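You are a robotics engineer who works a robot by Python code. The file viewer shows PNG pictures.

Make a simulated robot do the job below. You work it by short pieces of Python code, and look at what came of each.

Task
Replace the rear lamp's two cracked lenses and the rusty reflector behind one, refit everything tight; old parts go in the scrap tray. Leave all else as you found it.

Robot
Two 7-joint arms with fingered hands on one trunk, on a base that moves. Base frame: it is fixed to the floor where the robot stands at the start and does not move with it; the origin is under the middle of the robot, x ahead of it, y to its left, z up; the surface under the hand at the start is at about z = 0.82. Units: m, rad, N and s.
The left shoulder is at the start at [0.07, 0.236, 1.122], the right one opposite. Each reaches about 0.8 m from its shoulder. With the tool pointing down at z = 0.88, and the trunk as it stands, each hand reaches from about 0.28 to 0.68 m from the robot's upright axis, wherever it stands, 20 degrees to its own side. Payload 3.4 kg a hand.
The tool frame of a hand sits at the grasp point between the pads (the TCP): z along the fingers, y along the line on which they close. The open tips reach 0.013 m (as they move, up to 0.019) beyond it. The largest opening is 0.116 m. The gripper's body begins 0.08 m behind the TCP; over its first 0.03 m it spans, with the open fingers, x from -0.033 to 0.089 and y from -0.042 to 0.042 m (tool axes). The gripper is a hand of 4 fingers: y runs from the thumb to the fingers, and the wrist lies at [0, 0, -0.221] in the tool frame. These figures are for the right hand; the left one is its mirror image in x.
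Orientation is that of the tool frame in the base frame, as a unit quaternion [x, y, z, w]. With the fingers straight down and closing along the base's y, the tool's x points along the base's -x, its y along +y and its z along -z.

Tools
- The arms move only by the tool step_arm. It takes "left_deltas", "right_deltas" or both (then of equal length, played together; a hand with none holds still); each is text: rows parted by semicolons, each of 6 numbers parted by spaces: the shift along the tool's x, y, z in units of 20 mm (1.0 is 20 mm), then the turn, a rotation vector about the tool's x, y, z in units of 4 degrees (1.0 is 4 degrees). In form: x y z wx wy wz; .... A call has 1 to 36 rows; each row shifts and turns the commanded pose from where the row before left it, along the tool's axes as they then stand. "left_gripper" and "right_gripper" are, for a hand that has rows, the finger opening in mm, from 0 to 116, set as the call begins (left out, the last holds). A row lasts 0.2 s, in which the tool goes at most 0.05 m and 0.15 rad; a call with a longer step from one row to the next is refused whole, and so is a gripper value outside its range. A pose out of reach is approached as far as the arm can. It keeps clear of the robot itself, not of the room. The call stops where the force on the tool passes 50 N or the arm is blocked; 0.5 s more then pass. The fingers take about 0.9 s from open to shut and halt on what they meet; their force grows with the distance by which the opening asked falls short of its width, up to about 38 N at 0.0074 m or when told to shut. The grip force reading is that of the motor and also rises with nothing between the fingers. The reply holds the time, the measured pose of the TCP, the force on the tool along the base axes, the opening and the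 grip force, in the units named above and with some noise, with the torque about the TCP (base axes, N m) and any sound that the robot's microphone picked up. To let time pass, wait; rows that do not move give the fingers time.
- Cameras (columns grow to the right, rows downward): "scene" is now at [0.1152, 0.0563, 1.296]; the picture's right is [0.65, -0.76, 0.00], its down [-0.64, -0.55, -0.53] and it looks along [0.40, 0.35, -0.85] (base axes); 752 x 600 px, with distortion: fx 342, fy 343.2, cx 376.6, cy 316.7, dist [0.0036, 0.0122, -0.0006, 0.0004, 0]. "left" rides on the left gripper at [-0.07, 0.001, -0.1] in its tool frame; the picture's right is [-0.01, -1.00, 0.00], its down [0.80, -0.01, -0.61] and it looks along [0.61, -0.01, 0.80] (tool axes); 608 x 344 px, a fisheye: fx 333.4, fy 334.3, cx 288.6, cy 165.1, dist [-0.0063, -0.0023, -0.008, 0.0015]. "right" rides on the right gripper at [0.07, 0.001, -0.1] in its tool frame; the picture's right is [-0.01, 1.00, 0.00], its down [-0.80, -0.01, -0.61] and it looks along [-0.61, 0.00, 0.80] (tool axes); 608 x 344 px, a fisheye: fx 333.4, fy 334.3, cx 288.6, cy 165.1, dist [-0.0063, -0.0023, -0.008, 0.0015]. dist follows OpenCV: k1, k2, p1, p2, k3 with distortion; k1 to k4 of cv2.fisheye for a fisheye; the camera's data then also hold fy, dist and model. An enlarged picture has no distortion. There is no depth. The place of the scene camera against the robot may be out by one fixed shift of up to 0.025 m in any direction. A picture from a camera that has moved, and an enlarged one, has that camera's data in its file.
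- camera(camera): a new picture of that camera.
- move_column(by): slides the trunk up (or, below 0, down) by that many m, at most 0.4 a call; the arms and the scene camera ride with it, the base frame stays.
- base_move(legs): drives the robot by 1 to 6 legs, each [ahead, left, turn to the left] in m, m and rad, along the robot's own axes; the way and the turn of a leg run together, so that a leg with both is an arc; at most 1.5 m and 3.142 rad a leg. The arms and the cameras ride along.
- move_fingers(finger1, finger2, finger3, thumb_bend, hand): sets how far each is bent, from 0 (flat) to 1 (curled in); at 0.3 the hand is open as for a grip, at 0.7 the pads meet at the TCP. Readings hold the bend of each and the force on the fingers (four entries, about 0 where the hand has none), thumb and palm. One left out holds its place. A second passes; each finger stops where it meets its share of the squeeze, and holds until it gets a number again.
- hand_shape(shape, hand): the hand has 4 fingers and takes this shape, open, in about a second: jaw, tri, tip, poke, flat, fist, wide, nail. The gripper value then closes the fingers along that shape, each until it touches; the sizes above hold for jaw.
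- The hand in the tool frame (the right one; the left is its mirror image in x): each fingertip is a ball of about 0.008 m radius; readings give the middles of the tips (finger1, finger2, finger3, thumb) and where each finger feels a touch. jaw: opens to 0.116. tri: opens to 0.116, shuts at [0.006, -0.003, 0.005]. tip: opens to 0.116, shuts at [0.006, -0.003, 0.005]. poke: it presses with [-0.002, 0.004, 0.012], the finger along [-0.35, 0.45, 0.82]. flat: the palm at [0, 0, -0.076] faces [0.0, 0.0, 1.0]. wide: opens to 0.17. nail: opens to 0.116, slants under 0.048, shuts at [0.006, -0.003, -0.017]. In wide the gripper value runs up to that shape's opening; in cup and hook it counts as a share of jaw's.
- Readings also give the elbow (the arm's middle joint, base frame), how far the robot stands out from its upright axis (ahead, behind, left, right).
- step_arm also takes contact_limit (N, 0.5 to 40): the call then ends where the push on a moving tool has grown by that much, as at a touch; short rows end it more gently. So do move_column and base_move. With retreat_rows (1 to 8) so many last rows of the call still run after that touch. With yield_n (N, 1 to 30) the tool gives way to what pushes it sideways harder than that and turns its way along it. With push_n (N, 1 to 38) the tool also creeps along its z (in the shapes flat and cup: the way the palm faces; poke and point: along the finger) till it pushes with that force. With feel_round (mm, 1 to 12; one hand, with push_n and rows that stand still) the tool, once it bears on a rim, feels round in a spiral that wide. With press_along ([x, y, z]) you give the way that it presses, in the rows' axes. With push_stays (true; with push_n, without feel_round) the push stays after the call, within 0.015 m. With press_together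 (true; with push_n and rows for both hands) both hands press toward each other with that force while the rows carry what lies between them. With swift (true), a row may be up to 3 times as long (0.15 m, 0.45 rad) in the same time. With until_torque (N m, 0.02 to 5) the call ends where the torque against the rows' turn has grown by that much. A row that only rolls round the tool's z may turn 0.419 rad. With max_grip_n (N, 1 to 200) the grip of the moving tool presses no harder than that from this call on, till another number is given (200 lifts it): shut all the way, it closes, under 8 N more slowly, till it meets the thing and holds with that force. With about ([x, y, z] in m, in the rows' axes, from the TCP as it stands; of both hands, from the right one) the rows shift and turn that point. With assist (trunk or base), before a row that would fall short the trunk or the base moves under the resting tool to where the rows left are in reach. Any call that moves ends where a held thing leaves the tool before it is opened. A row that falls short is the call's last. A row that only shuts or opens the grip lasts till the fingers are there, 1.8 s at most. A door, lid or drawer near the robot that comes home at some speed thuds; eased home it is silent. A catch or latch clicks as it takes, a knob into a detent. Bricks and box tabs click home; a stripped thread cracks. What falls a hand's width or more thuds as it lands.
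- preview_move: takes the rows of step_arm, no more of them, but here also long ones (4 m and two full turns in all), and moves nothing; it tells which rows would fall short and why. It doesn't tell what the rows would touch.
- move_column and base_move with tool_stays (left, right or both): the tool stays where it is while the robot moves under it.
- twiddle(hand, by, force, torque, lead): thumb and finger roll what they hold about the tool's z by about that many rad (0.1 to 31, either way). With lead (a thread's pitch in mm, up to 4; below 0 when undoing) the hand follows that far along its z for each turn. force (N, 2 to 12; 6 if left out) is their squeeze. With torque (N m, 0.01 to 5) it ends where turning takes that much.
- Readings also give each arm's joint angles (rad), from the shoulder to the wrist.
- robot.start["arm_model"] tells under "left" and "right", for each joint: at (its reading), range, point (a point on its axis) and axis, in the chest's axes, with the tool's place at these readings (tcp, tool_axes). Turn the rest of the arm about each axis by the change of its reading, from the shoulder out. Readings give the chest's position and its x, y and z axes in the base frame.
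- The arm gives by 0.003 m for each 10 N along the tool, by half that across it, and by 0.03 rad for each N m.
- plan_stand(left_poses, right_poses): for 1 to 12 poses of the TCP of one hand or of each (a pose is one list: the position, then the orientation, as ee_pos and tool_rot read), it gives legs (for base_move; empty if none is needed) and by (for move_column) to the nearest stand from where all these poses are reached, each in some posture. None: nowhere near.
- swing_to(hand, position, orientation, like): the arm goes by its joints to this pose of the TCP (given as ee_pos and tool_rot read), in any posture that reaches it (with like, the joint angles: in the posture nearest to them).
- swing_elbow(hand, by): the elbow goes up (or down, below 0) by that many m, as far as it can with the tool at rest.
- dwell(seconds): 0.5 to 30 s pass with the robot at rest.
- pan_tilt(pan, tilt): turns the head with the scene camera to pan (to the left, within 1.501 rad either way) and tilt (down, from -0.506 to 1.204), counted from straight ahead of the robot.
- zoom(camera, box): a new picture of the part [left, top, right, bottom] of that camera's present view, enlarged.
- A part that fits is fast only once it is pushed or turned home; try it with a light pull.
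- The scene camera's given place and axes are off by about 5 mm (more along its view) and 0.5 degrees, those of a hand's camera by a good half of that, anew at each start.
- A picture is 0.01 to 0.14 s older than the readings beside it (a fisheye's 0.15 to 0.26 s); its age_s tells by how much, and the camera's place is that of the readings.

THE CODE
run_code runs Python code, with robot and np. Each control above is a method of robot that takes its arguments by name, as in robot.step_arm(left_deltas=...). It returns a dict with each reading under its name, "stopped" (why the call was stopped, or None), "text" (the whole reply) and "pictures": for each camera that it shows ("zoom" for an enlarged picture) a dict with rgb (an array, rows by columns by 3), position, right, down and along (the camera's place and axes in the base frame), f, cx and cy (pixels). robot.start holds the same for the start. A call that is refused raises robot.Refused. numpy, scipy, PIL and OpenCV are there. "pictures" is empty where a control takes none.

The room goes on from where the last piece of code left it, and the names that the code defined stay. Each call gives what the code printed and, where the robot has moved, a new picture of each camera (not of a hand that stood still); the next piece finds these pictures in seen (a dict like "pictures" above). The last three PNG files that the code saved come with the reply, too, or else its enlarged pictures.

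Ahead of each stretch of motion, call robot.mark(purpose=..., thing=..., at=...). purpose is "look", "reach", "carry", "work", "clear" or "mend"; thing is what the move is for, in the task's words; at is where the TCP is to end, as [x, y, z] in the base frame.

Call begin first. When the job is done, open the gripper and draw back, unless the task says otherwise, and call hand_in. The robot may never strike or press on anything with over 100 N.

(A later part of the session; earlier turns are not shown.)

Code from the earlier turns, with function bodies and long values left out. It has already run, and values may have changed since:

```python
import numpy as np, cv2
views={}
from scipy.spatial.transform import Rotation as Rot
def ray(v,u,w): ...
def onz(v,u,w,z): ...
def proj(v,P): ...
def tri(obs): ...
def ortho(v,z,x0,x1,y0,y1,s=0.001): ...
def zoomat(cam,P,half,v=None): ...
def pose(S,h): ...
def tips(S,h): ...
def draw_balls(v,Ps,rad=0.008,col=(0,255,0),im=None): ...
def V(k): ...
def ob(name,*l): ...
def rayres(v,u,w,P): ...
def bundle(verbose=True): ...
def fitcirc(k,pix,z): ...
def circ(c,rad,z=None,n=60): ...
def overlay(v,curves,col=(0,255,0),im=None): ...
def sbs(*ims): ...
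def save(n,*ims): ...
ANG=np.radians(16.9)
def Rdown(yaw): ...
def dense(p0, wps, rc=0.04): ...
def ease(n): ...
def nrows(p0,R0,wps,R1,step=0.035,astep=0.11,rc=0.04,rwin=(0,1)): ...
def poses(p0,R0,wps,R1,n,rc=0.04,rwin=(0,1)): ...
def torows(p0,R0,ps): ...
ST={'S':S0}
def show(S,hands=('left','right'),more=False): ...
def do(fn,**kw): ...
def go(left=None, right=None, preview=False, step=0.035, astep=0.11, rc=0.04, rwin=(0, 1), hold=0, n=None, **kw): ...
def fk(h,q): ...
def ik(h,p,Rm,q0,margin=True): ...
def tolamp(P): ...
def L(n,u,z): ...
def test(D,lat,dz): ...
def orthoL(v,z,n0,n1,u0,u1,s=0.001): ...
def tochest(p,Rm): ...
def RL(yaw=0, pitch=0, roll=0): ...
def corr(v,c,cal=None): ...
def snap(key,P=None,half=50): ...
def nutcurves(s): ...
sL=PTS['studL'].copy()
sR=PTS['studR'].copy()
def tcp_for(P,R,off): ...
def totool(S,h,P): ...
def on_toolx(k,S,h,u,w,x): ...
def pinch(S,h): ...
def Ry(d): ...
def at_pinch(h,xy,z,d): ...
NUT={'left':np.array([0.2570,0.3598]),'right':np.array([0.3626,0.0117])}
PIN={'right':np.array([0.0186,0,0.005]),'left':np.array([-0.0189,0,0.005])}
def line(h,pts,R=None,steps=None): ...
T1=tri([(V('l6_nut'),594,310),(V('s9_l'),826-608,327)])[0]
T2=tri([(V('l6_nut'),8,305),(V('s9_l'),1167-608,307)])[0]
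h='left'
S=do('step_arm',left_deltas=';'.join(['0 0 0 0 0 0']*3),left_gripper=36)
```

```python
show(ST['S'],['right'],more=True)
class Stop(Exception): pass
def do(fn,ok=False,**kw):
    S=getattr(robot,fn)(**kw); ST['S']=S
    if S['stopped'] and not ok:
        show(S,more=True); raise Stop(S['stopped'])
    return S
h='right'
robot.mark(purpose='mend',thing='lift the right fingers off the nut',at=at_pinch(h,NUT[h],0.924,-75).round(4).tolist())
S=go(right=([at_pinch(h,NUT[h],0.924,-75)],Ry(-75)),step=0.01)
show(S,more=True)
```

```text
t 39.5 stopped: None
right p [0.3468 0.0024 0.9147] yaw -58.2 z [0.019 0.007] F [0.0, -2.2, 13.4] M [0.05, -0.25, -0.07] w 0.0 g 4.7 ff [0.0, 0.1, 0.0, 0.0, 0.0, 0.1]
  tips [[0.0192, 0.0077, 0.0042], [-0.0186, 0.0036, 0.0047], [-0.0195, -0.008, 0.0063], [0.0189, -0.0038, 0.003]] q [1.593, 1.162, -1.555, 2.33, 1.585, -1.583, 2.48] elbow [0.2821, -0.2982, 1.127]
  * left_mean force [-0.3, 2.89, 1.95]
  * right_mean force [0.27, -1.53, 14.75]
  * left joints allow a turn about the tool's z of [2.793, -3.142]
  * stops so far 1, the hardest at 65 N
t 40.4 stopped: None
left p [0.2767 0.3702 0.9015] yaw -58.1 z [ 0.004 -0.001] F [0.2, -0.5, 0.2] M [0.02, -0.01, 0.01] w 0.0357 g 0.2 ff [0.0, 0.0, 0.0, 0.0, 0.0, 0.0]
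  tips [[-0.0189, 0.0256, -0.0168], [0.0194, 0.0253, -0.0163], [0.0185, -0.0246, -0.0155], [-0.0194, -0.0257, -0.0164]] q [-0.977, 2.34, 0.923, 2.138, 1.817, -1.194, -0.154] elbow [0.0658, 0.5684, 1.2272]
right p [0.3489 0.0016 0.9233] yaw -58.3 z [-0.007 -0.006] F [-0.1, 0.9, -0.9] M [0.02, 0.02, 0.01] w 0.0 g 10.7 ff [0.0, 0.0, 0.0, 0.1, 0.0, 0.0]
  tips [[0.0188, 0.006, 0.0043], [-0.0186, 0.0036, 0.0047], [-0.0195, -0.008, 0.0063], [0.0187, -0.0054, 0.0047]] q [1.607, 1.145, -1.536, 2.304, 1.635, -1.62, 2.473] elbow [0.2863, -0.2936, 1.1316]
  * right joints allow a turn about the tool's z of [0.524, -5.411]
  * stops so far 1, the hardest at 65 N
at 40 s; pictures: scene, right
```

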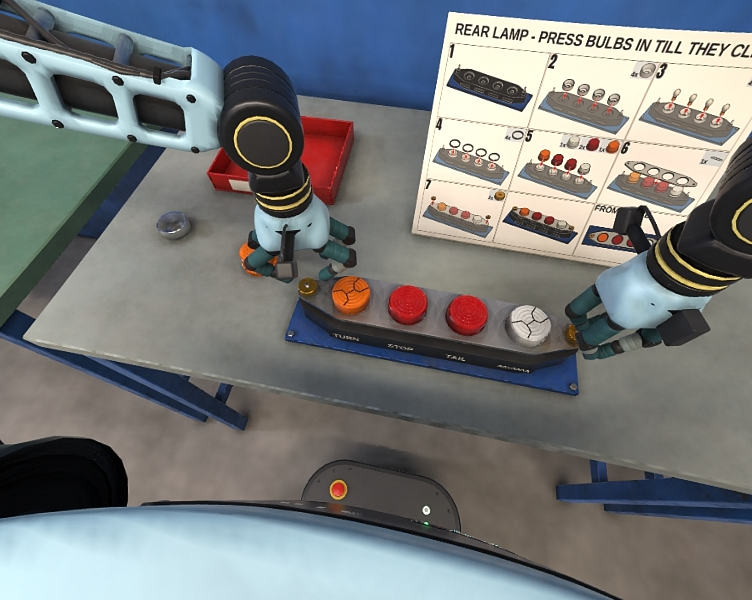

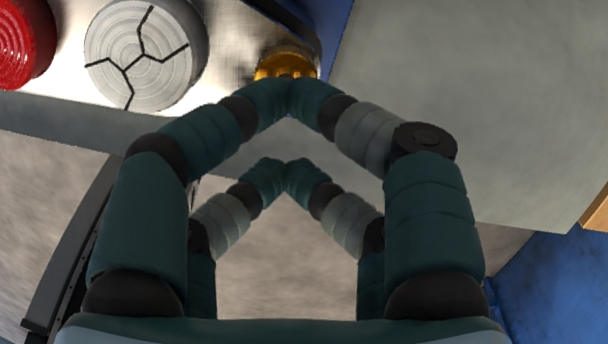

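```python
S=ST['S']
snap('l8'); 
im=cv2.resize(views['l8']['rgb'],None,fx=2,fy=2,interpolation=cv2.INTER_CUBIC); save('a.png',im)
snap('s11_l',tips(S,'left')[[0,1]].mean(0),30); snap('s11_l2',tips(S,'left')[[2,3]].mean(0),30)
save('b.png',views['s11_l']['rgb'],views['s11_l2']['rgb'])
snap('l8_f',tips(S,'left')[1],45); snap('l8_f2',tips(S,'left')[2],45); save('c.png',views['l8_f']['rgb'],views['l8_f2']['rgb'])
```

```text
at 40 s; pictures: a.png, b.png, c.png
```

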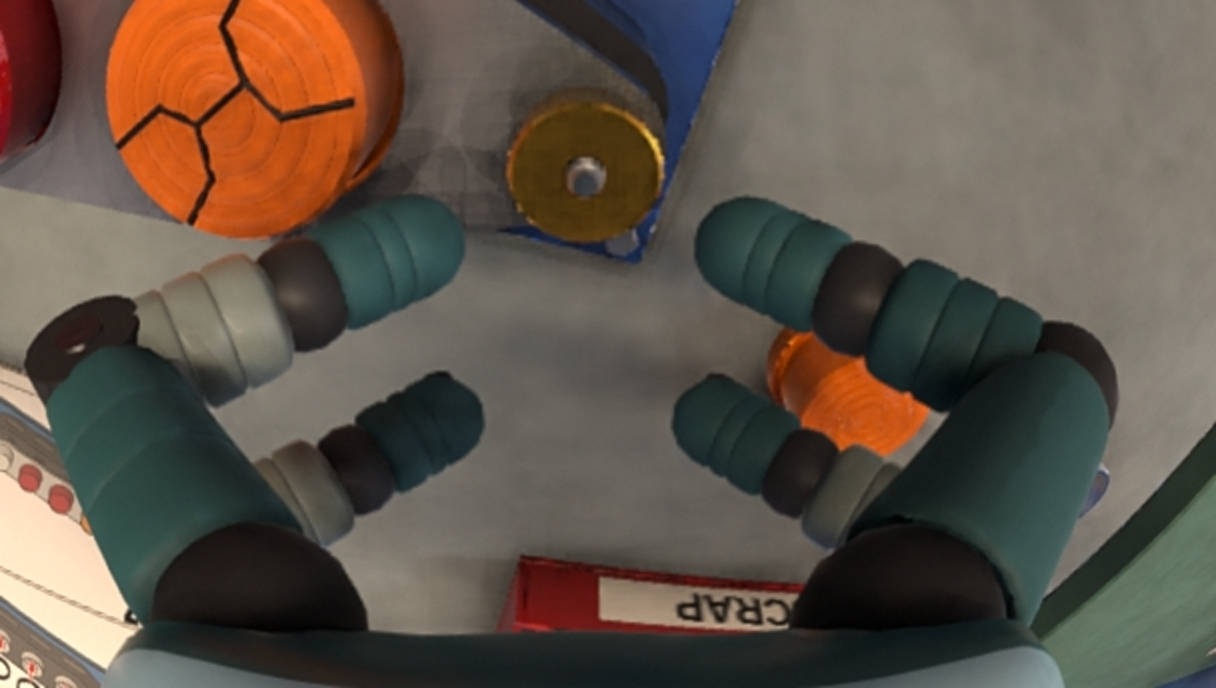

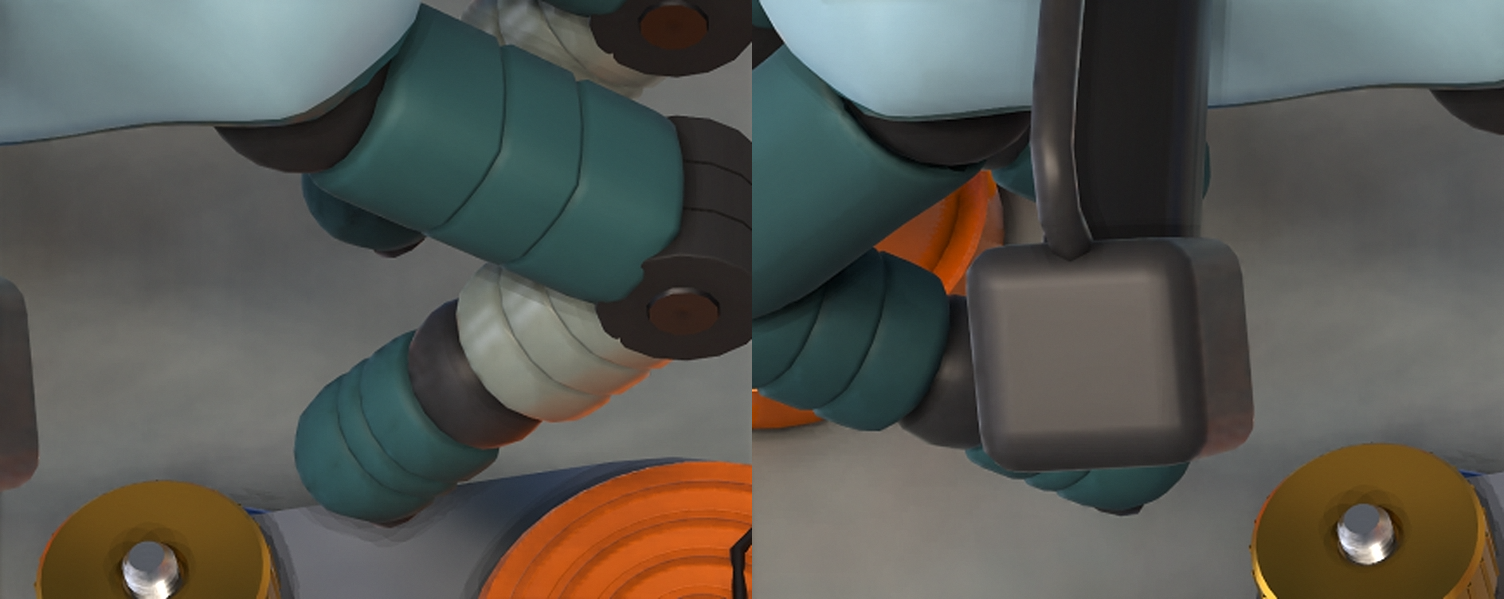

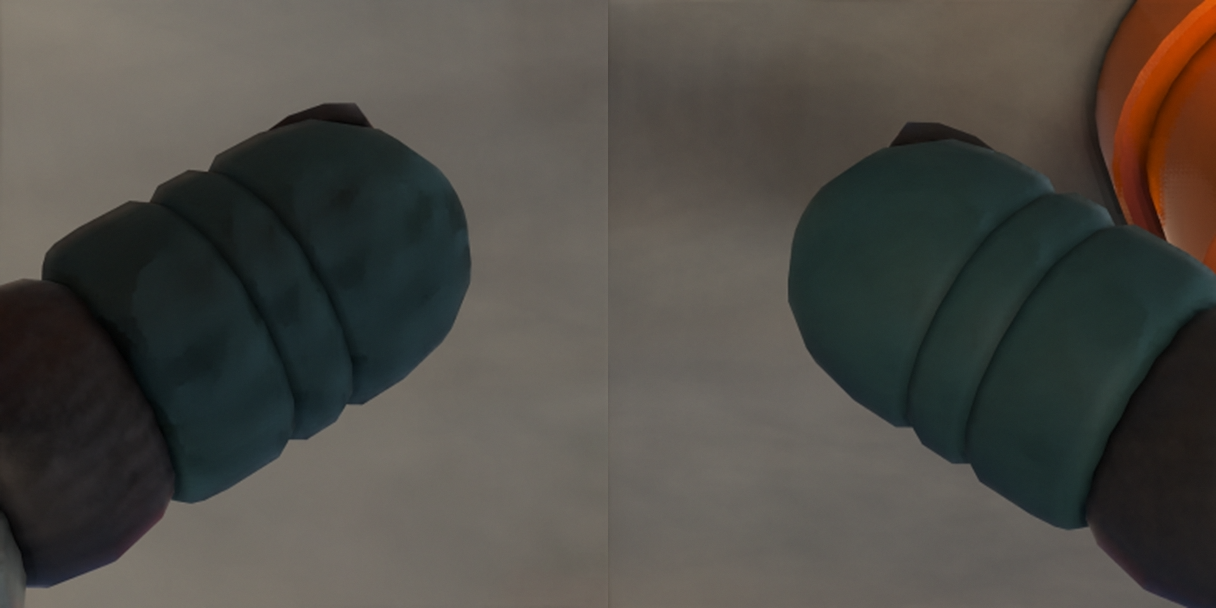

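```python
S=ST['S']
for nm,uv in [('tip1',(418/2,243/2)),('dip1',(300/2,295/2)),('pip1',(95/2,370/2)),('tipT',(742/2,245/2)),('dipT',(858/2,300/2)),('pipT',(1065/2,385/2))]:
    print(nm,on_toolx('l8',S,'left',*uv,-0.019))
for nm,k,uv in [('ball2','l8_f',(335,258)),('nail2','l8_f',(355,104)),('ball3','l8_f2',(925-608,275)),('nail3','l8_f2',(908-608,124))]:
    print(nm,on_toolx(k,S,'left',*uv,0.019),on_toolx(k,S,'left',*uv,0.015))
```

```text
tip1 [-0.019   0.0243 -0.0141]
dip1 [-0.019   0.0389 -0.0282]
pip1 [-0.019   0.0658 -0.0458]
tipT [-0.019  -0.0254 -0.0136]
dipT [-0.019  -0.0398 -0.0279]
pipT [-0.019  -0.0669 -0.0468]
ball2 [ 0.019   0.0249 -0.014 ] [ 0.015   0.0237 -0.018 ]
nail2 [ 0.019  0.026 -0.   ] [ 0.015   0.0248 -0.0046]
ball3 [ 0.019  -0.0263 -0.0134] [ 0.015  -0.0251 -0.0174]
nail3 [ 0.019  -0.0274  0.0001] [ 0.015  -0.0261 -0.0045]
at 40 s; pictures: none, as the robot has not moved
```

```python
def clear(shape,yaw,half):
    pts={'nail':[(0,0),(0.0146,0.0141),(0.0415,0.0317)],'tip':[(0,0),(0.0085,0.0175),(0.027,0.04)]}[shape]
    h0={'nail':0.0085,'tip':0.008}[shape]; best=9
    for (a,b),(c,d) in zip(pts[:-1],pts[1:]):
        for t in np.linspace(0,1,20):
            r_=half+a+(c-a)*t; hh=h0+b+(d-b)*t; x=r_*np.sin(np.radians(yaw)); y=r_*np.cos(np.radians(yaw))
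            dr=max(np.hypot(x-0.0625,y)-0.0255,0); dz=max(hh-0.015,0); best=min(best,np.hypot(dr,dz)-0.0092)
    return round(best*1000,1)
print([(y,clear('nail',y,0.026),clear('tip',y,0.026)) for y in (50,55,60,65,70,75)])
h='left'; PIN['left']=np.array([-0.0191,0,-0.0165])
robot.mark(purpose='reach',thing='left thumb nut of the rear lamp',at=at_pinch(h,NUT[h],0.899,-58).round(4).tolist())
S=go(left=([at_pinch(h,NUT[h],0.914,-60),at_pinch(h,NUT[h],0.902,-58)],Ry(-58)),step=0.006,rwin=(0,0.6),rc=0.004,hold=1)
show(S,['left']); print(pinch(S,h))
S=do('step_arm',left_deltas=line(h,[at_pinch(h,NUT[h],pinch(S,h)[2],-58)]*5,Ry(-58)),push_n=3)
show(S,['left']); print(pinch(S,h),tips(S,h)[:,2])
snap('l9_w',sL,80); save('a.png',views['l9_w']['rgb'])
```

```text
[(50, np.float64(7.4), np.float64(9.2)), (55, np.float64(4.5), np.float64(6.8)), (60, np.float64(1.7), np.float64(4.6)), (65, np.float64(-0.7), np.float64(2.6)), (70, np.float64(-2.7), np.float64(0.9)), (75, np.float64(-4.3), np.float64(-0.5))]
t 43.1 stopped: None
left p [0.2667 0.3741 0.8857] yaw -41.0 z [ 0.003 -0.003] F [0.0, 0.4, -0.2] M [0.01, -0.02, -0.02] w 0.0357 g 0.1 ff [0.0, 0.0, 0.0, 0.1, 0.0, 0.1]
  * left joints allow a turn about the tool's z of [3.142, -2.967]
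  * stops so far 1, the hardest at 65 N
[0.254  0.3597 0.9023]
t 44.7 stopped: None
left p [0.2696 0.3739 0.8809] yaw -41.0 z [ 0.002 -0.004] F [0.3, -1.0, 0.6] M [0.01, -0.01, 0.02] w 0.0357 g 0.0 ff [0.0, 0.0, 0.0, 0.0, 0.0, 0.1]
  * left_mean force [-0.09, 0.04, -0.07]
  * right_mean force [-0.13, 0.01, 0.29]
  * left joints allow a turn about the tool's z of [3.142, -2.967]
  * stops so far 1, the hardest at 65 N
[0.257  0.3595 0.8975] [0.8978 0.8973 0.8963 0.8972]
at 45 s; pictures: scene, left, a.png
```

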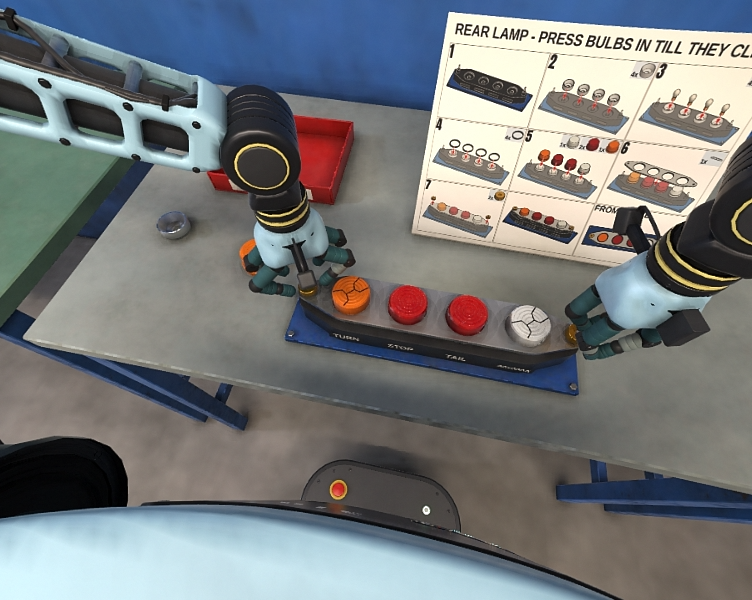

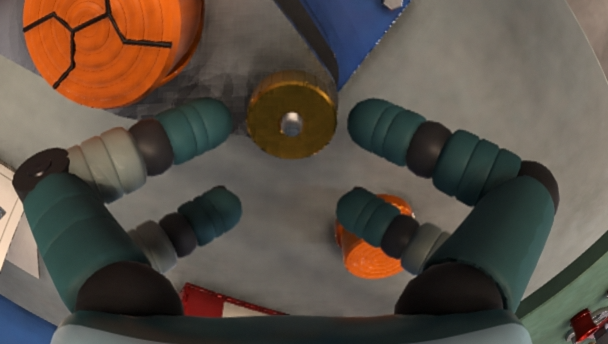

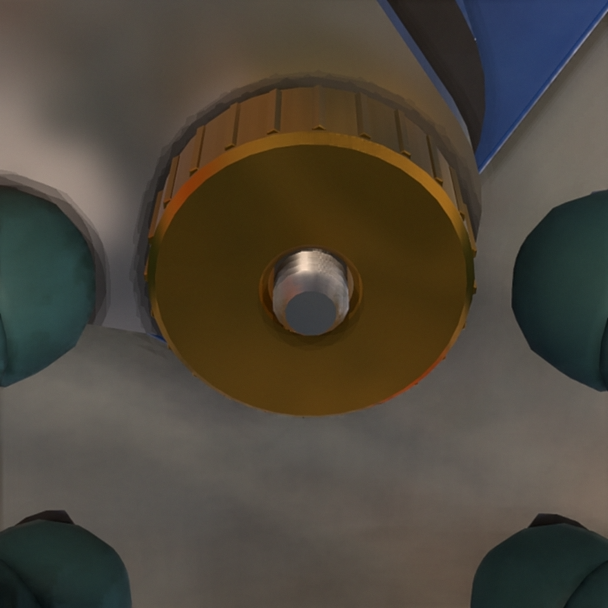

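```python
S=do('step_arm',left_deltas=';'.join(['0 0 0 0 0 0']*8),push_n=3)
show(S,['left']); print(pinch(S,h),tips(S,h)[:,2])
snap('l9_w',sL,80); save('a.png',views['l9_w']['rgb'])
```

```text
t 46.5 stopped: None
left p [0.27   0.3736 0.8807] yaw -41.1 z [ 0.004 -0.005] F [0.9, -0.7, 3.9] M [-0.07, -0.01, 0.02] w 0.035 g 0.1 ff [0.1, 0.1, 0.0, 0.1, 0.0, 0.0]
  * left_mean force [0.78, -0.55, 2.28]
  * right_mean force [-0.02, -0.12, 0.08]
  * left joints allow a turn about the tool's z of [3.142, -2.967]
  * stops so far 1, the hardest at 65 N
[0.2569 0.3596 0.8978] [0.8986 0.8971 0.896  0.897 ]
at 47 s; pictures: scene, a.png
```

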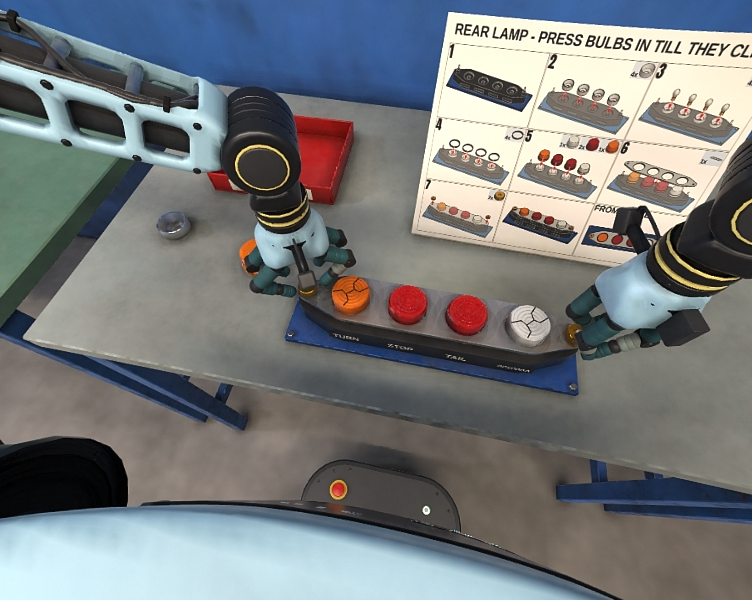

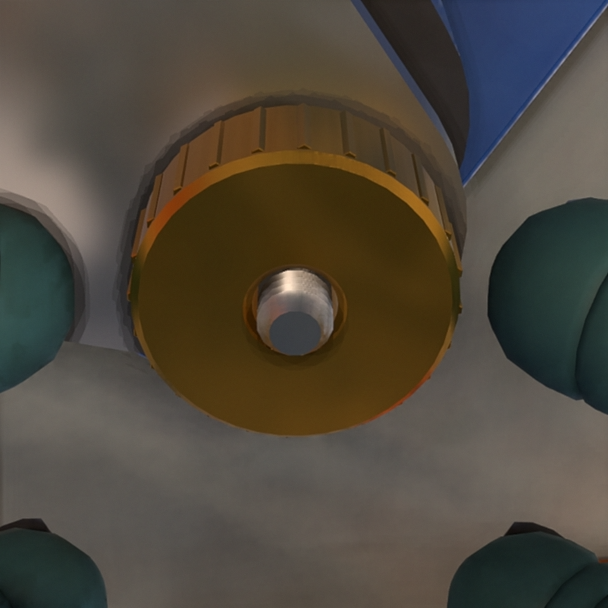

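```python
robot.mark(purpose='work',thing='undo the left thumb nut',at=ST['S']['left_ee_pos'])
S=do('step_arm',left_deltas=';'.join(['0 0 0 0 0 0']*3),push_n=3,left_gripper=0,max_grip_n=10)
show(S,['left'],more=True); print(pinch(S,h),tips(S,h)[:,2]); print(S['text'][:900])
snap('l9_w',sL,80); save('a.png',views['l9_w']['rgb'])
```

```text
t 48.2 stopped: None
left p [0.2699 0.374  0.881 ] yaw -41.1 z [ 0.003 -0.003] F [-0.5, 0.7, -0.1] M [0.0, 0.0, -0.01] w 0.0111 g 7.5 ff [0.0, 0.1, 0.0, 0.0, 0.4, 0.0]
  tips [[-0.0204, 0.0173, -0.0185], [0.0184, 0.0065, -0.0172], [0.0197, -0.007, -0.0168], [-0.0194, -0.0171, -0.0186]] q [-0.983, 2.347, 0.857, 2.154, 1.778, -1.133, 0.155] elbow [0.0706, 0.5689, 1.2235]
  * left_mean force [-0.73, 0.35, 3.16]
  * left_touch [None, None, None, [-0.0183, -0.013, -0.0173]]
  * right_mean force [-0.1, 0.05, -0.2]
  * left joints allow a turn about the tool's z of [3.142, -2.967]
  * stops so far 1, the hardest at 65 N
[0.2568 0.359  0.8995] [0.8996 0.8982 0.8978 0.8995]
t: 48.2
left_ee_pos: [0.2699, 0.374, 0.881]
left_tool_rot: [0.91, 0.414, 0.001, 0.002]
left_contact_force: [-0.5, 0.7, -0.1]
left_mean force: [-0.73, 0.35, 3.16]
left_moment: [0.0, 0.0, -0.01]
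left_width: 0.0111
left_gripper_force: 7.5
left_shape: nail
left_bend: [0.7, 0.76, 0.76, 0.48]
left_finger forces: [0.0, 0.1, 0.0, 0.0, 0.4, 0.0]
left_fingertips: [[-0.0204, 0.0173, -0.0185], [0.0184, 0.0065, -0.0172], [0.0197, -0.007, -0.0168], [-0.0194, -0.0171, -0.0186]]
left_touch: [-, -, -, [-0.0183, -0.013, -0.0173]]
left_joint angles: [-0.983, 2.347, 0.857, 2.154, 1.778, -1.133, 0.155]
left_elbow: [0.0706, 0.5689, 1.2235]
right_ee_pos: [0.3487, 0.0015, 0.9232]
right_tool_rot: [0.962, 0.273, -0.004, 0.002]
right_contact_force: [-0.6, -0.9, 0.2]
right_mean force: [-0.1, 0.05, -0.2]
right_moment: [-0.01, -0.03, 0.01]
right_width: 0.0
right_gripper_force: 23.9
right_shape: tip
right_bend: [0.71,
at 48 s; pictures: scene, left, a.png
```

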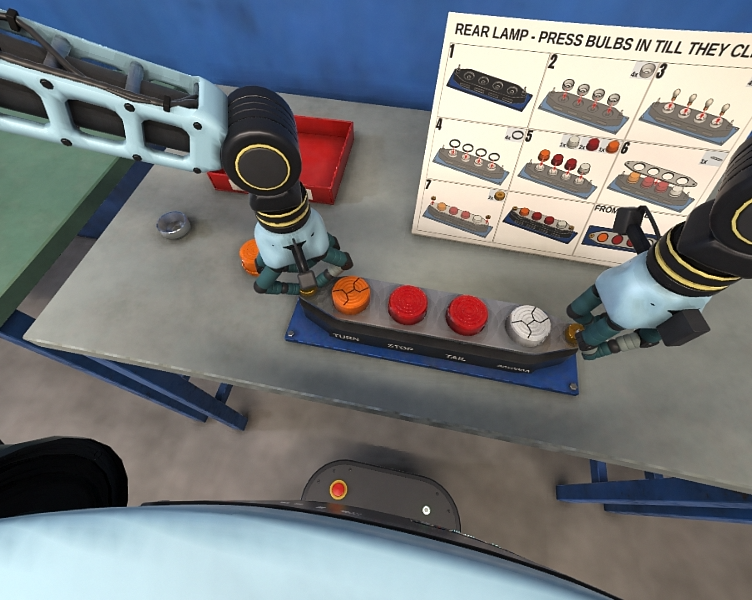

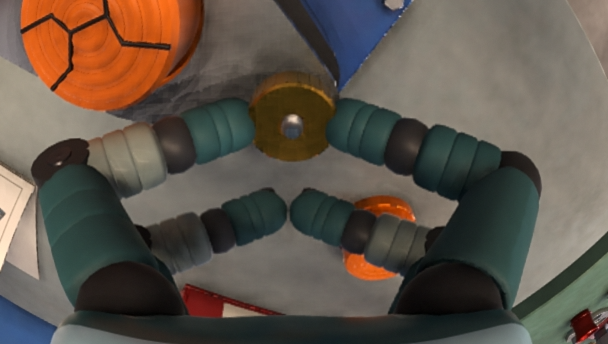

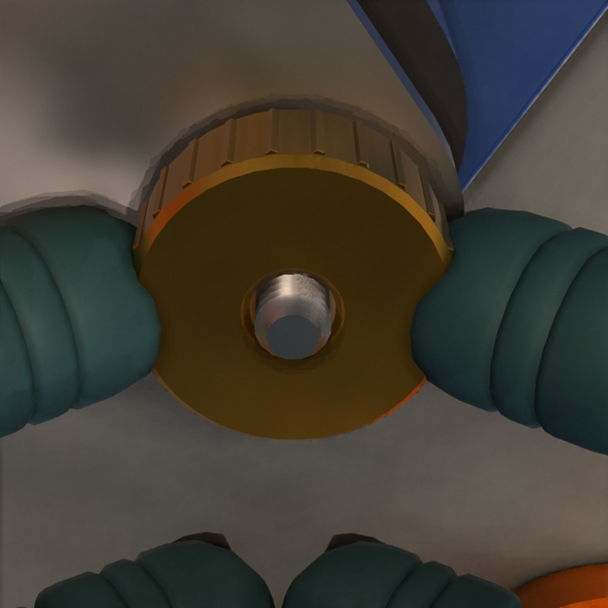

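```python
def nutabout(h,xy):
    S=ST['S']; t=totool(S,h,[xy[0],xy[1],pinch(S,h)[2]]); return [float(x) for x in t]
ab=nutabout('left',NUT['left']); print(ab)
old=views['l9_w']['rgb']
S=do('step_arm',left_deltas=';'.join(['0 0 0 0 0 0']+['0 0 0 0 0 -1.375']*4),push_n=4,max_grip_n=16,about=ab)
show(S,['left'],more=True); print(pinch(S,h),tips(S,h)[:,2])
snap('l9_w',sL,80); save('a.png',old,views['l9_w']['rgb'])
```

```text
[-0.019177520975589807, -0.00031197389594752434, -0.018551723089859817]
t 49.8 stopped: None
left p [0.2629 0.3774 0.8781] yaw -19.5 z [ 0.    -0.007] F [-2.6, 0.0, 10.8] M [-0.23, -0.06, -0.09] w 0.0087 g 15.9 ff [11.8, 0.1, 0.1, 0.0, 13.7, 0.0]
  tips [[-0.0192, 0.0135, -0.0201], [0.0196, 0.004, -0.0177], [0.0187, -0.004, -0.0192], [-0.0195, -0.0149, -0.0184]] q [-0.949, 2.34, 0.812, 2.173, 1.789, -1.112, 0.52] elbow [0.0636, 0.5697, 1.2293]
  * left_touch [[-0.0196, 0.011, -0.02], None, None, [-0.0195, -0.0135, -0.0193]]
  * left joints allow a turn about the tool's z of [3.491, -2.443]
  * stops so far 1, the hardest at 65 N
[0.2558 0.3595 0.8975] [0.8984 0.8957 0.8972 0.8966]
at 50 s; pictures: scene, left, a.png
```

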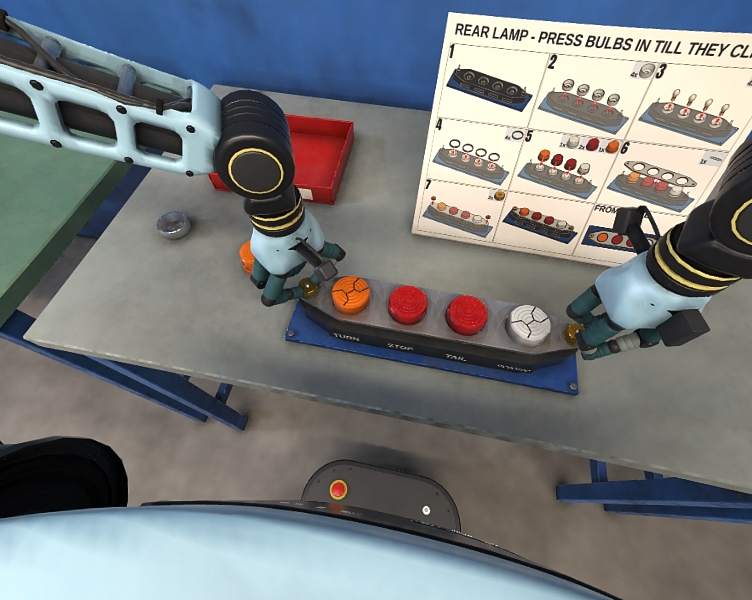

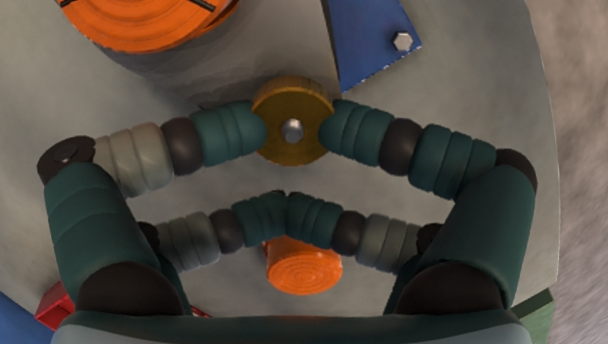

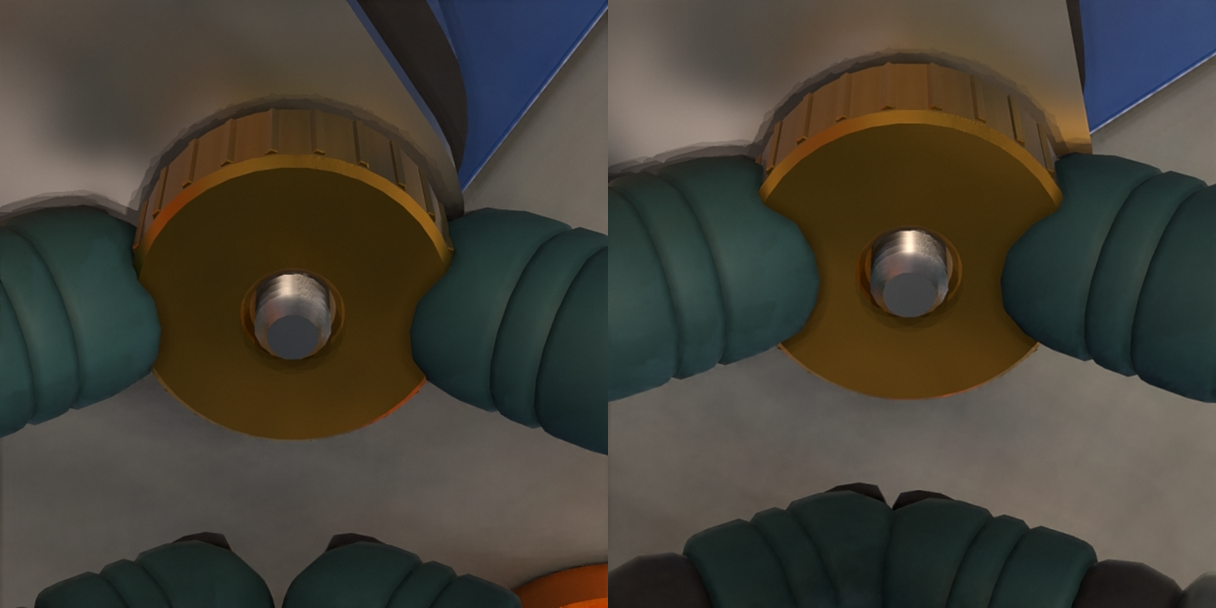

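```python
def yawof(S,h):
    M=pose(S,h)[1].as_matrix(); return np.degrees(np.arctan2(M[1,1],M[0,1])-ANG)
def rollrows(deg,per=16,dz=0.0):
    # deg: ccw from above; dz: rise in m
    for n in range(1,40):
        w=np.diff(np.r_[0,ease(n)])
        if w.max()*abs(deg)<=per: break
    return ['0 0 %.4f 0 0 %.4f'%(-dz*x/0.02,-deg*x/4) for x in w]
def mz(S,h,xy):
    p,_=pose(S,h); F=np.array(S[h+'_contact_force']); M=np.array(S[h+'_moment']); r_=np.array([xy[0],xy[1]])-p[:2]
    return round(M[2]-(r_[0]*F[1]-r_[1]*F[0]),3)
old=views['l9_w']['rgb']
ab=nutabout('left',NUT['left'])
S=do('step_arm',left_deltas=';'.join(rollrows(56-yawof(ST['S'],'left'))),push_n=2,about=ab)
show(S,['left'],more=True); print(pinch(S,h),tips(S,h)[:,2],mz(S,h,NUT[h]))
snap('l9_w',sL,80); save('a.png',old,views['l9_w']['rgb'])
```

```text
Traceback (most recent call last):
  File "code46", line 15, in <module>
    S=do('step_arm',left_deltas=';'.join(rollrows(56-yawof(ST['S'],'left'))),push_n=2,about=ab)
  File "code39", line 5, in do
    S=getattr(robot,fn)(**kw); ST['S']=S
Refused: row 2 steps farther than a row can; nothing moved
at 50 s; pictures: scene
```

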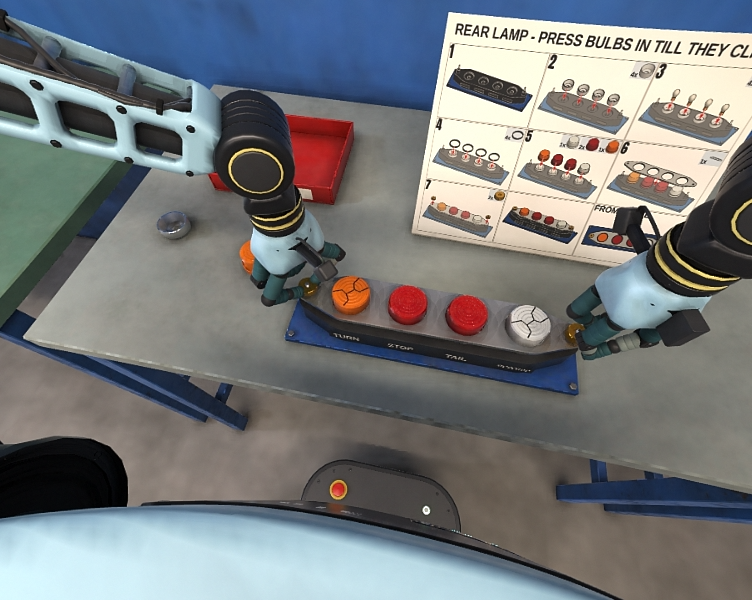

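```python
S=do('step_arm',left_deltas=';'.join(rollrows(56-yawof(ST['S'],'left'),8.4)),push_n=2,about=ab)
show(S,['left'],more=True); print(pinch(S,h),tips(S,h)[:,2],mz(S,h,NUT[h]))
snap('l9_w',sL,80); save('a.png',old,views['l9_w']['rgb'])
```

```text
t 53.3 stopped: None
left p [0.2391 0.3644 0.8795] yaw 73.2 z [-0.003 -0.004] F [-0.5, 0.7, 0.2] M [0.01, -0.04, 0.03] w 0.0087 g 16.1 ff [11.7, 0.0, 0.0, 0.0, 11.8, 0.1]
  tips [[-0.0195, 0.0137, -0.0186], [0.0186, 0.0042, -0.0187], [0.0187, -0.004, -0.0192], [-0.0186, -0.014, -0.0188]] q [-0.792, 2.421, 0.667, 2.278, 1.845, -0.984, 2.192] elbow [0.0623, 0.553, 1.2617]
  * left_touch [[-0.0189, 0.0121, -0.0188], None, None, [-0.0191, -0.0121, -0.0194]]
  * left joints allow a turn about the tool's z of [5.236, -0.873]
  * stops so far 1, the hardest at 65 N
[0.2573 0.3588 0.8982] [0.898  0.8982 0.8987 0.8983] 0.02
at 53 s; pictures: scene, left, a.png
```

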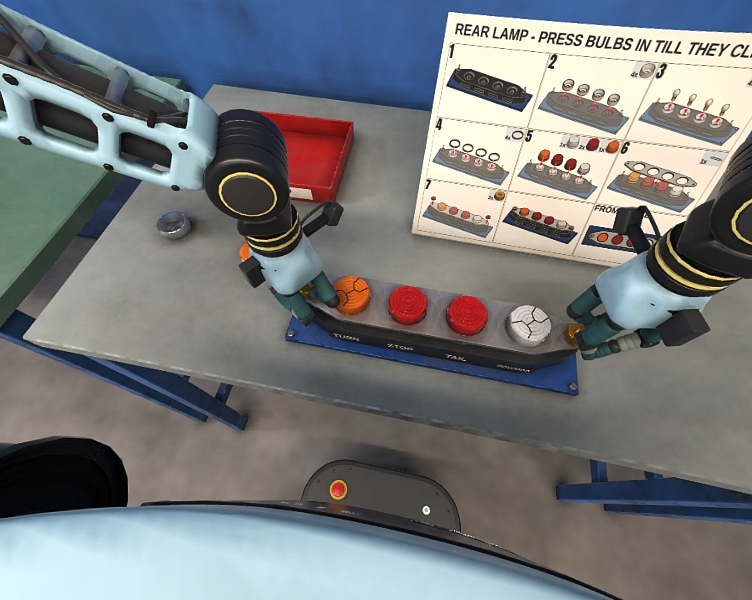

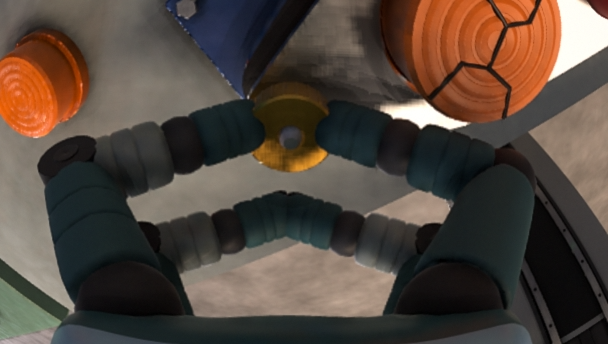

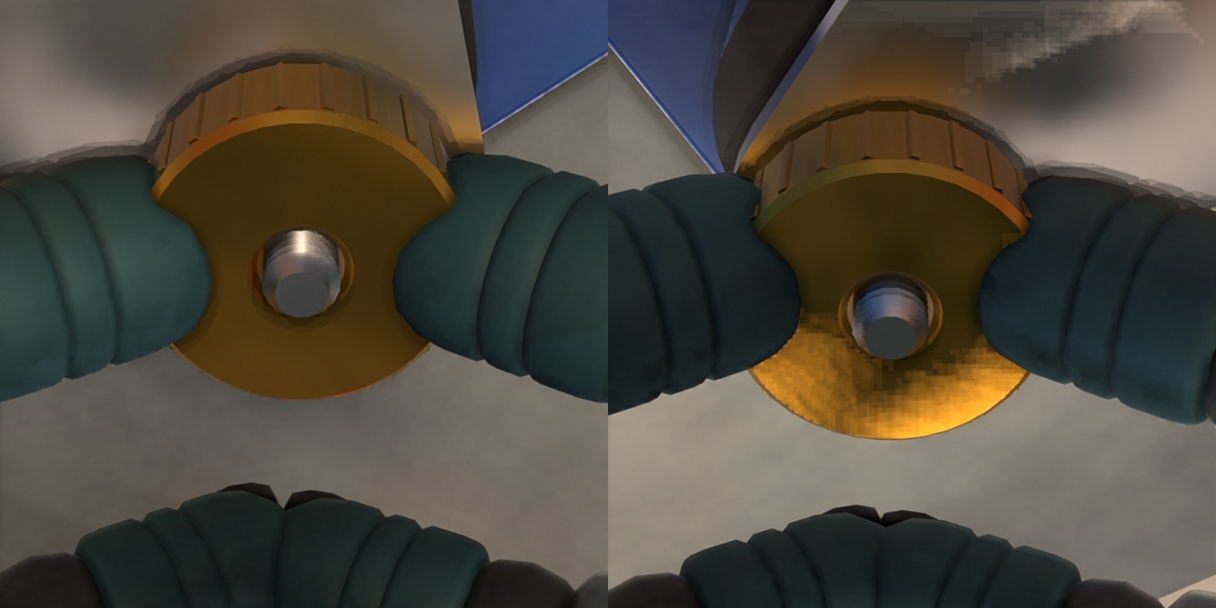

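```python
def arcposes(h,xy,z0,z1,y0,y1,n,lead=0):
    e=ease(n); out=[]
    for t in e:
        d=y0+(y1-y0)*t; out.append((at_pinch(h,xy,z0+(z1-z0)*t,d),Ry(d)))
    return [(at_pinch(h,xy,z0,y0),Ry(y0))]*lead+out
PIN['left']=np.array([-0.0191,0,-0.0170])
S=ST['S']
ps=arcposes('left',NUT['left'],0.8985,0.8985,56,-10,11,lead=1)
S=do('step_arm',left_deltas=torows(*pose(S,'left'),ps),left_gripper=30)
show(S,['left'],more=True); print(pinch(S,h))
snap('l10_a',sL,60)
S=do('twiddle',hand='left',by=-0.3,force=8,ok=True)
show(S,['left'],more=True); print(pinch(S,h)); print(S['text'][:200],S['text'][-400:])
snap('l10_b',sL,60); save('a.png',views['l10_a']['rgb'],views['l10_b']['rgb'])
```

```text
t 56.2 stopped: None
left p [0.2563 0.3793 0.8819] yaw 7.1 z [-0.003 -0.003] F [-0.5, -0.5, -0.2] M [0.01, -0.03, 0.0] w 0.0298 g 0.0 ff [0.1, 0.0, 0.0, 0.0, 0.1, 0.1]
  tips [[-0.0184, 0.0232, -0.0169], [0.0192, 0.0238, -0.0181], [0.0182, -0.0227, -0.0179], [-0.0186, -0.0231, -0.0169]] q [-0.899, 2.335, 0.771, 2.208, 1.798, -1.096, 0.991] elbow [0.0584, 0.5697, 1.2347]
  * left joints allow a turn about the tool's z of [4.014, -2.094]
  * stops so far 1, the hardest at 65 N
[0.2587 0.361  0.8988]
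t 61.7 stopped: None
left p [0.2544 0.3799 0.8807] yaw 24.1 z [ 0.002 -0.001] F [0.1, 1.1, 0.6] M [0.02, 0.02, 0.01] w 0.0196 g 0.1 ff [0.1, 0.0, 0.0, 0.0, 0.4, 0.0]
  tips [[-0.0185, 0.0157, -0.0202], [0.02, 0.0078, -0.0179], [0.0194, -0.0095, -0.0186], [-0.0187, -0.0243, -0.0174]] q [-0.836, 2.381, 0.7, 2.213, 1.838, -1.037, 1.272] elbow [0.0592, 0.5611, 1.251]
  * left_mean force [-2.08, -0.52, 0.0]
  * left_touch [None, None, None, [-0.0158, -0.0208, -0.0119]]
  * right_mean force [0.19, 0.34, 0.11]
  * stops so far 1, the hardest at 65 N
  * fingers rolled -0.297
  * strokes 1
[0.258  0.3612 0.8995]
t: 61.7
left_ee_pos: [0.2544, 0.3799, 0.8807]
left_tool_rot: [0.544, 0.839, 0.0, 0.001]
left_contact_force: [0.1, 1.1, 0.6]
left_mean force: [-2.08, -0.52, 0.0]
left_moment: [0.02, 0.02, 0.01]
left_wi ight_elbow: [0.2863, -0.2936, 1.1316]
trunk travel left (down, up): [-0.631, 0.309]
robot x, y, heading: [-0.0511, 0.1, 0.296]
stands out: [0.452, 0.263, 0.486, 0.534]
chest position: [-0.0502, 0.0982, 1.1252]
chest axes: [[0.9562, 0.2928, -0.0011], [-0.2928, 0.9562, 0.0001], [0.0011, 0.0002, 1.0]]
head pan, tilt: [0.202, 1.08]
stops so far: 1, the hardest at 65 N
fingers rolled: -0.297
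strokes: 1
at 62 s; pictures: scene, left, a.png
```

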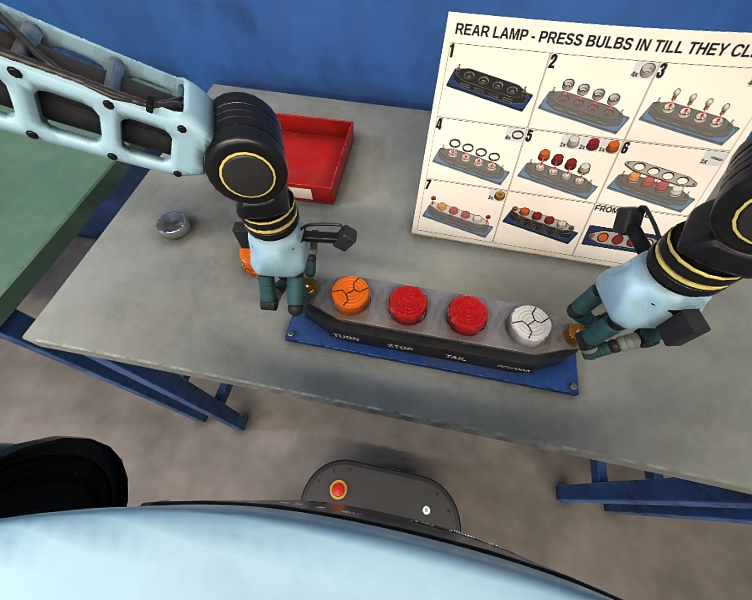

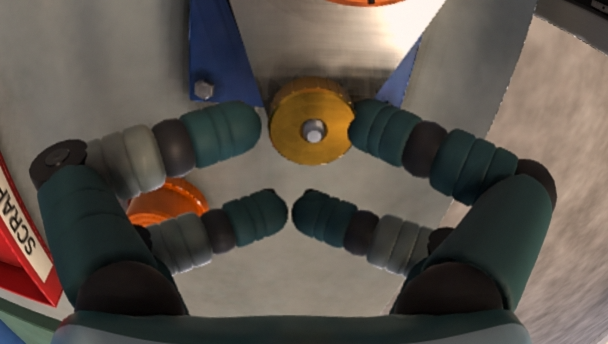

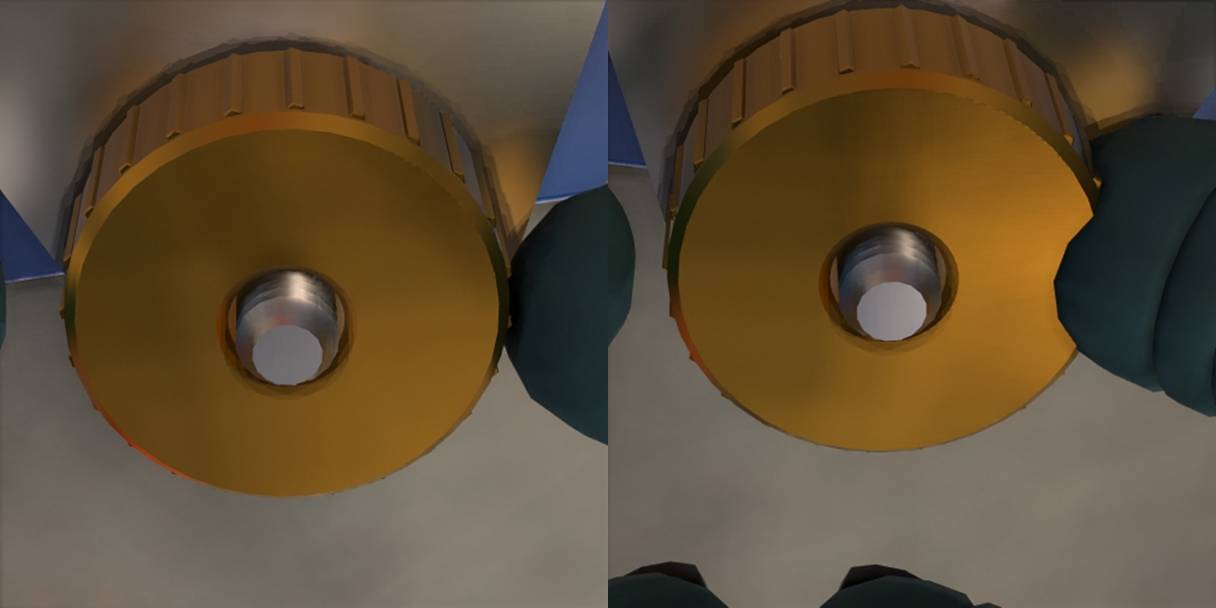

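```python
EST={h:pose(ST['S'],h) for h in ('left','right')}
def upd(S,tg,gain=0.4):
    for h in ('left','right'):
        p,R=tg.get(h,EST[h]); pm,Rm=pose(S,h); F=np.array(S[h+'_contact_force'])
        g=gain if h in tg else 0.3
        if np.linalg.norm(F)<2.0:
            p=p+g*(pm-p); R=Rot.from_rotvec(g*(Rm*R.inv()).as_rotvec())*R
        EST[h]=(p,R)
def sync(h,zonly=False):
    S=ST['S']; pm,Rm=pose(S,h); F=np.array(S[h+'_contact_force'])
    p=pm-F*np.array([0.00015,0.00015,0.0003])*(np.linalg.norm(F)>1.5)
    EST[h]=(np.r_[EST[h][0][:2],p[2]],EST[h][1]) if zonly else (p,Rm)
def play(left=None,right=None,ok=False,gain=0.4,preview=False,**kw):
    spec={h:list(a) for h,a in (('left',left),('right',right)) if a is not None}; n=max(len(a) for a in spec.values())
    arg={h+'_deltas':torows(*EST[h],a+[a[-1]]*(n-len(a))) for h,a in spec.items()}
    if preview:
        r=robot.preview_move(**arg); print(n,r['text'].split('\n')[0]); return 'every row' in r['text']
    S=robot.step_arm(**arg,**kw); ST['S']=S
    if S['stopped']:
        for h in spec: sync(h)
        if not ok: show(S,more=True); raise Stop(S['stopped'])
    else:
        upd(S,{h:a[-1] for h,a in spec.items()},gain)
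        if 'push_n' in kw:
            for h in spec: sync(h,True)
    return S
def path(h,wps,R=None,step=0.035,astep=0.12,rc=0.04,rwin=(0,1),n=None,start=None,hold=0):
    p0,R0=EST[h] if start is None else start; R=R0 if R is None else R
    if n is None: n=nrows(p0,R0,wps,R,step,astep,rc,rwin)
    ps=poses(p0,R0,wps,R,n,rc,rwin); return ps+[ps[-1]]*hold
robot.mark(purpose='reach',thing='both thumb nuts of the rear lamp',at=at_pinch('left',NUT['left'],0.8985,-58).round(4).tolist())
psl=[(at_pinch('left',NUT['left'],0.8985,7),Ry(7))]+arcposes('left',NUT['left'],0.8985,0.8985,7,-58,10)
psr=path('right',[at_pinch('right',NUT['right'],0.926,-58)],Ry(-58),n=6)
S=play(left=psl,right=psr,left_gripper=32)
S=do('hand_shape',shape='nail',hand='right')
PIN['right']=np.array([0.0188,0,-0.0170])
S=play(right=[EST['right']]*3+path('right',[at_pinch('right',NUT['right'],0.903,-58)],Ry(-58),step=0.012)+[(at_pinch('right',NUT['right'],z,-58),Ry(-58)) for z in (0.901,0.9,0.899,0.8985)],right_gripper=32)
show(S,more=True)
for h in NUT: print(h,pinch(S,h),NUT[h])
```

```text
t 69.5 stopped: None
left p [0.2712 0.3741 0.881 ] yaw -40.7 z [-0.005  0.006] F [-0.3, -0.2, 0.0] M [0.02, -0.02, 0.01] w 0.0325 g 0.1 ff [0.1, 0.1, 0.1, 0.0, 0.0, 0.0]
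  tips [[-0.0191, 0.0238, -0.0176], [0.0189, 0.0239, -0.017], [0.0196, -0.024, -0.0186], [-0.0187, -0.0243, -0.0174]] q [-0.93, 2.395, 0.799, 2.147, 1.826, -1.094, 0.147] elbow [0.0722, 0.559, 1.2338]
right p [ 0.3511 -0.0019  0.882 ] yaw -40.5 z [-0.003  0.003] F [0.0, 0.1, 0.3] M [-0.02, 0.03, -0.02] w 0.0318 g 0.0 ff [0.0, 0.1, 0.0, 0.0, 0.0, 0.0]
  tips [[0.0189, 0.0236, -0.0169], [-0.0197, 0.0241, -0.0161], [-0.0186, -0.0239, -0.0179], [0.0189, -0.024, -0.0163]] q [1.497, 1.173, -1.573, 2.309, 1.504, -1.536, 2.143] elbow [0.2809, -0.3, 1.1152]
  * right joints allow a turn about the tool's z of [0.873, -5.061]
  * stops so far 1, the hardest at 65 N
left [0.2588 0.3598 0.8985] [0.257  0.3598]
right [0.3633 0.0126 0.8986] [0.3626 0.0117]
at 70 s; pictures: scene, right, left
```

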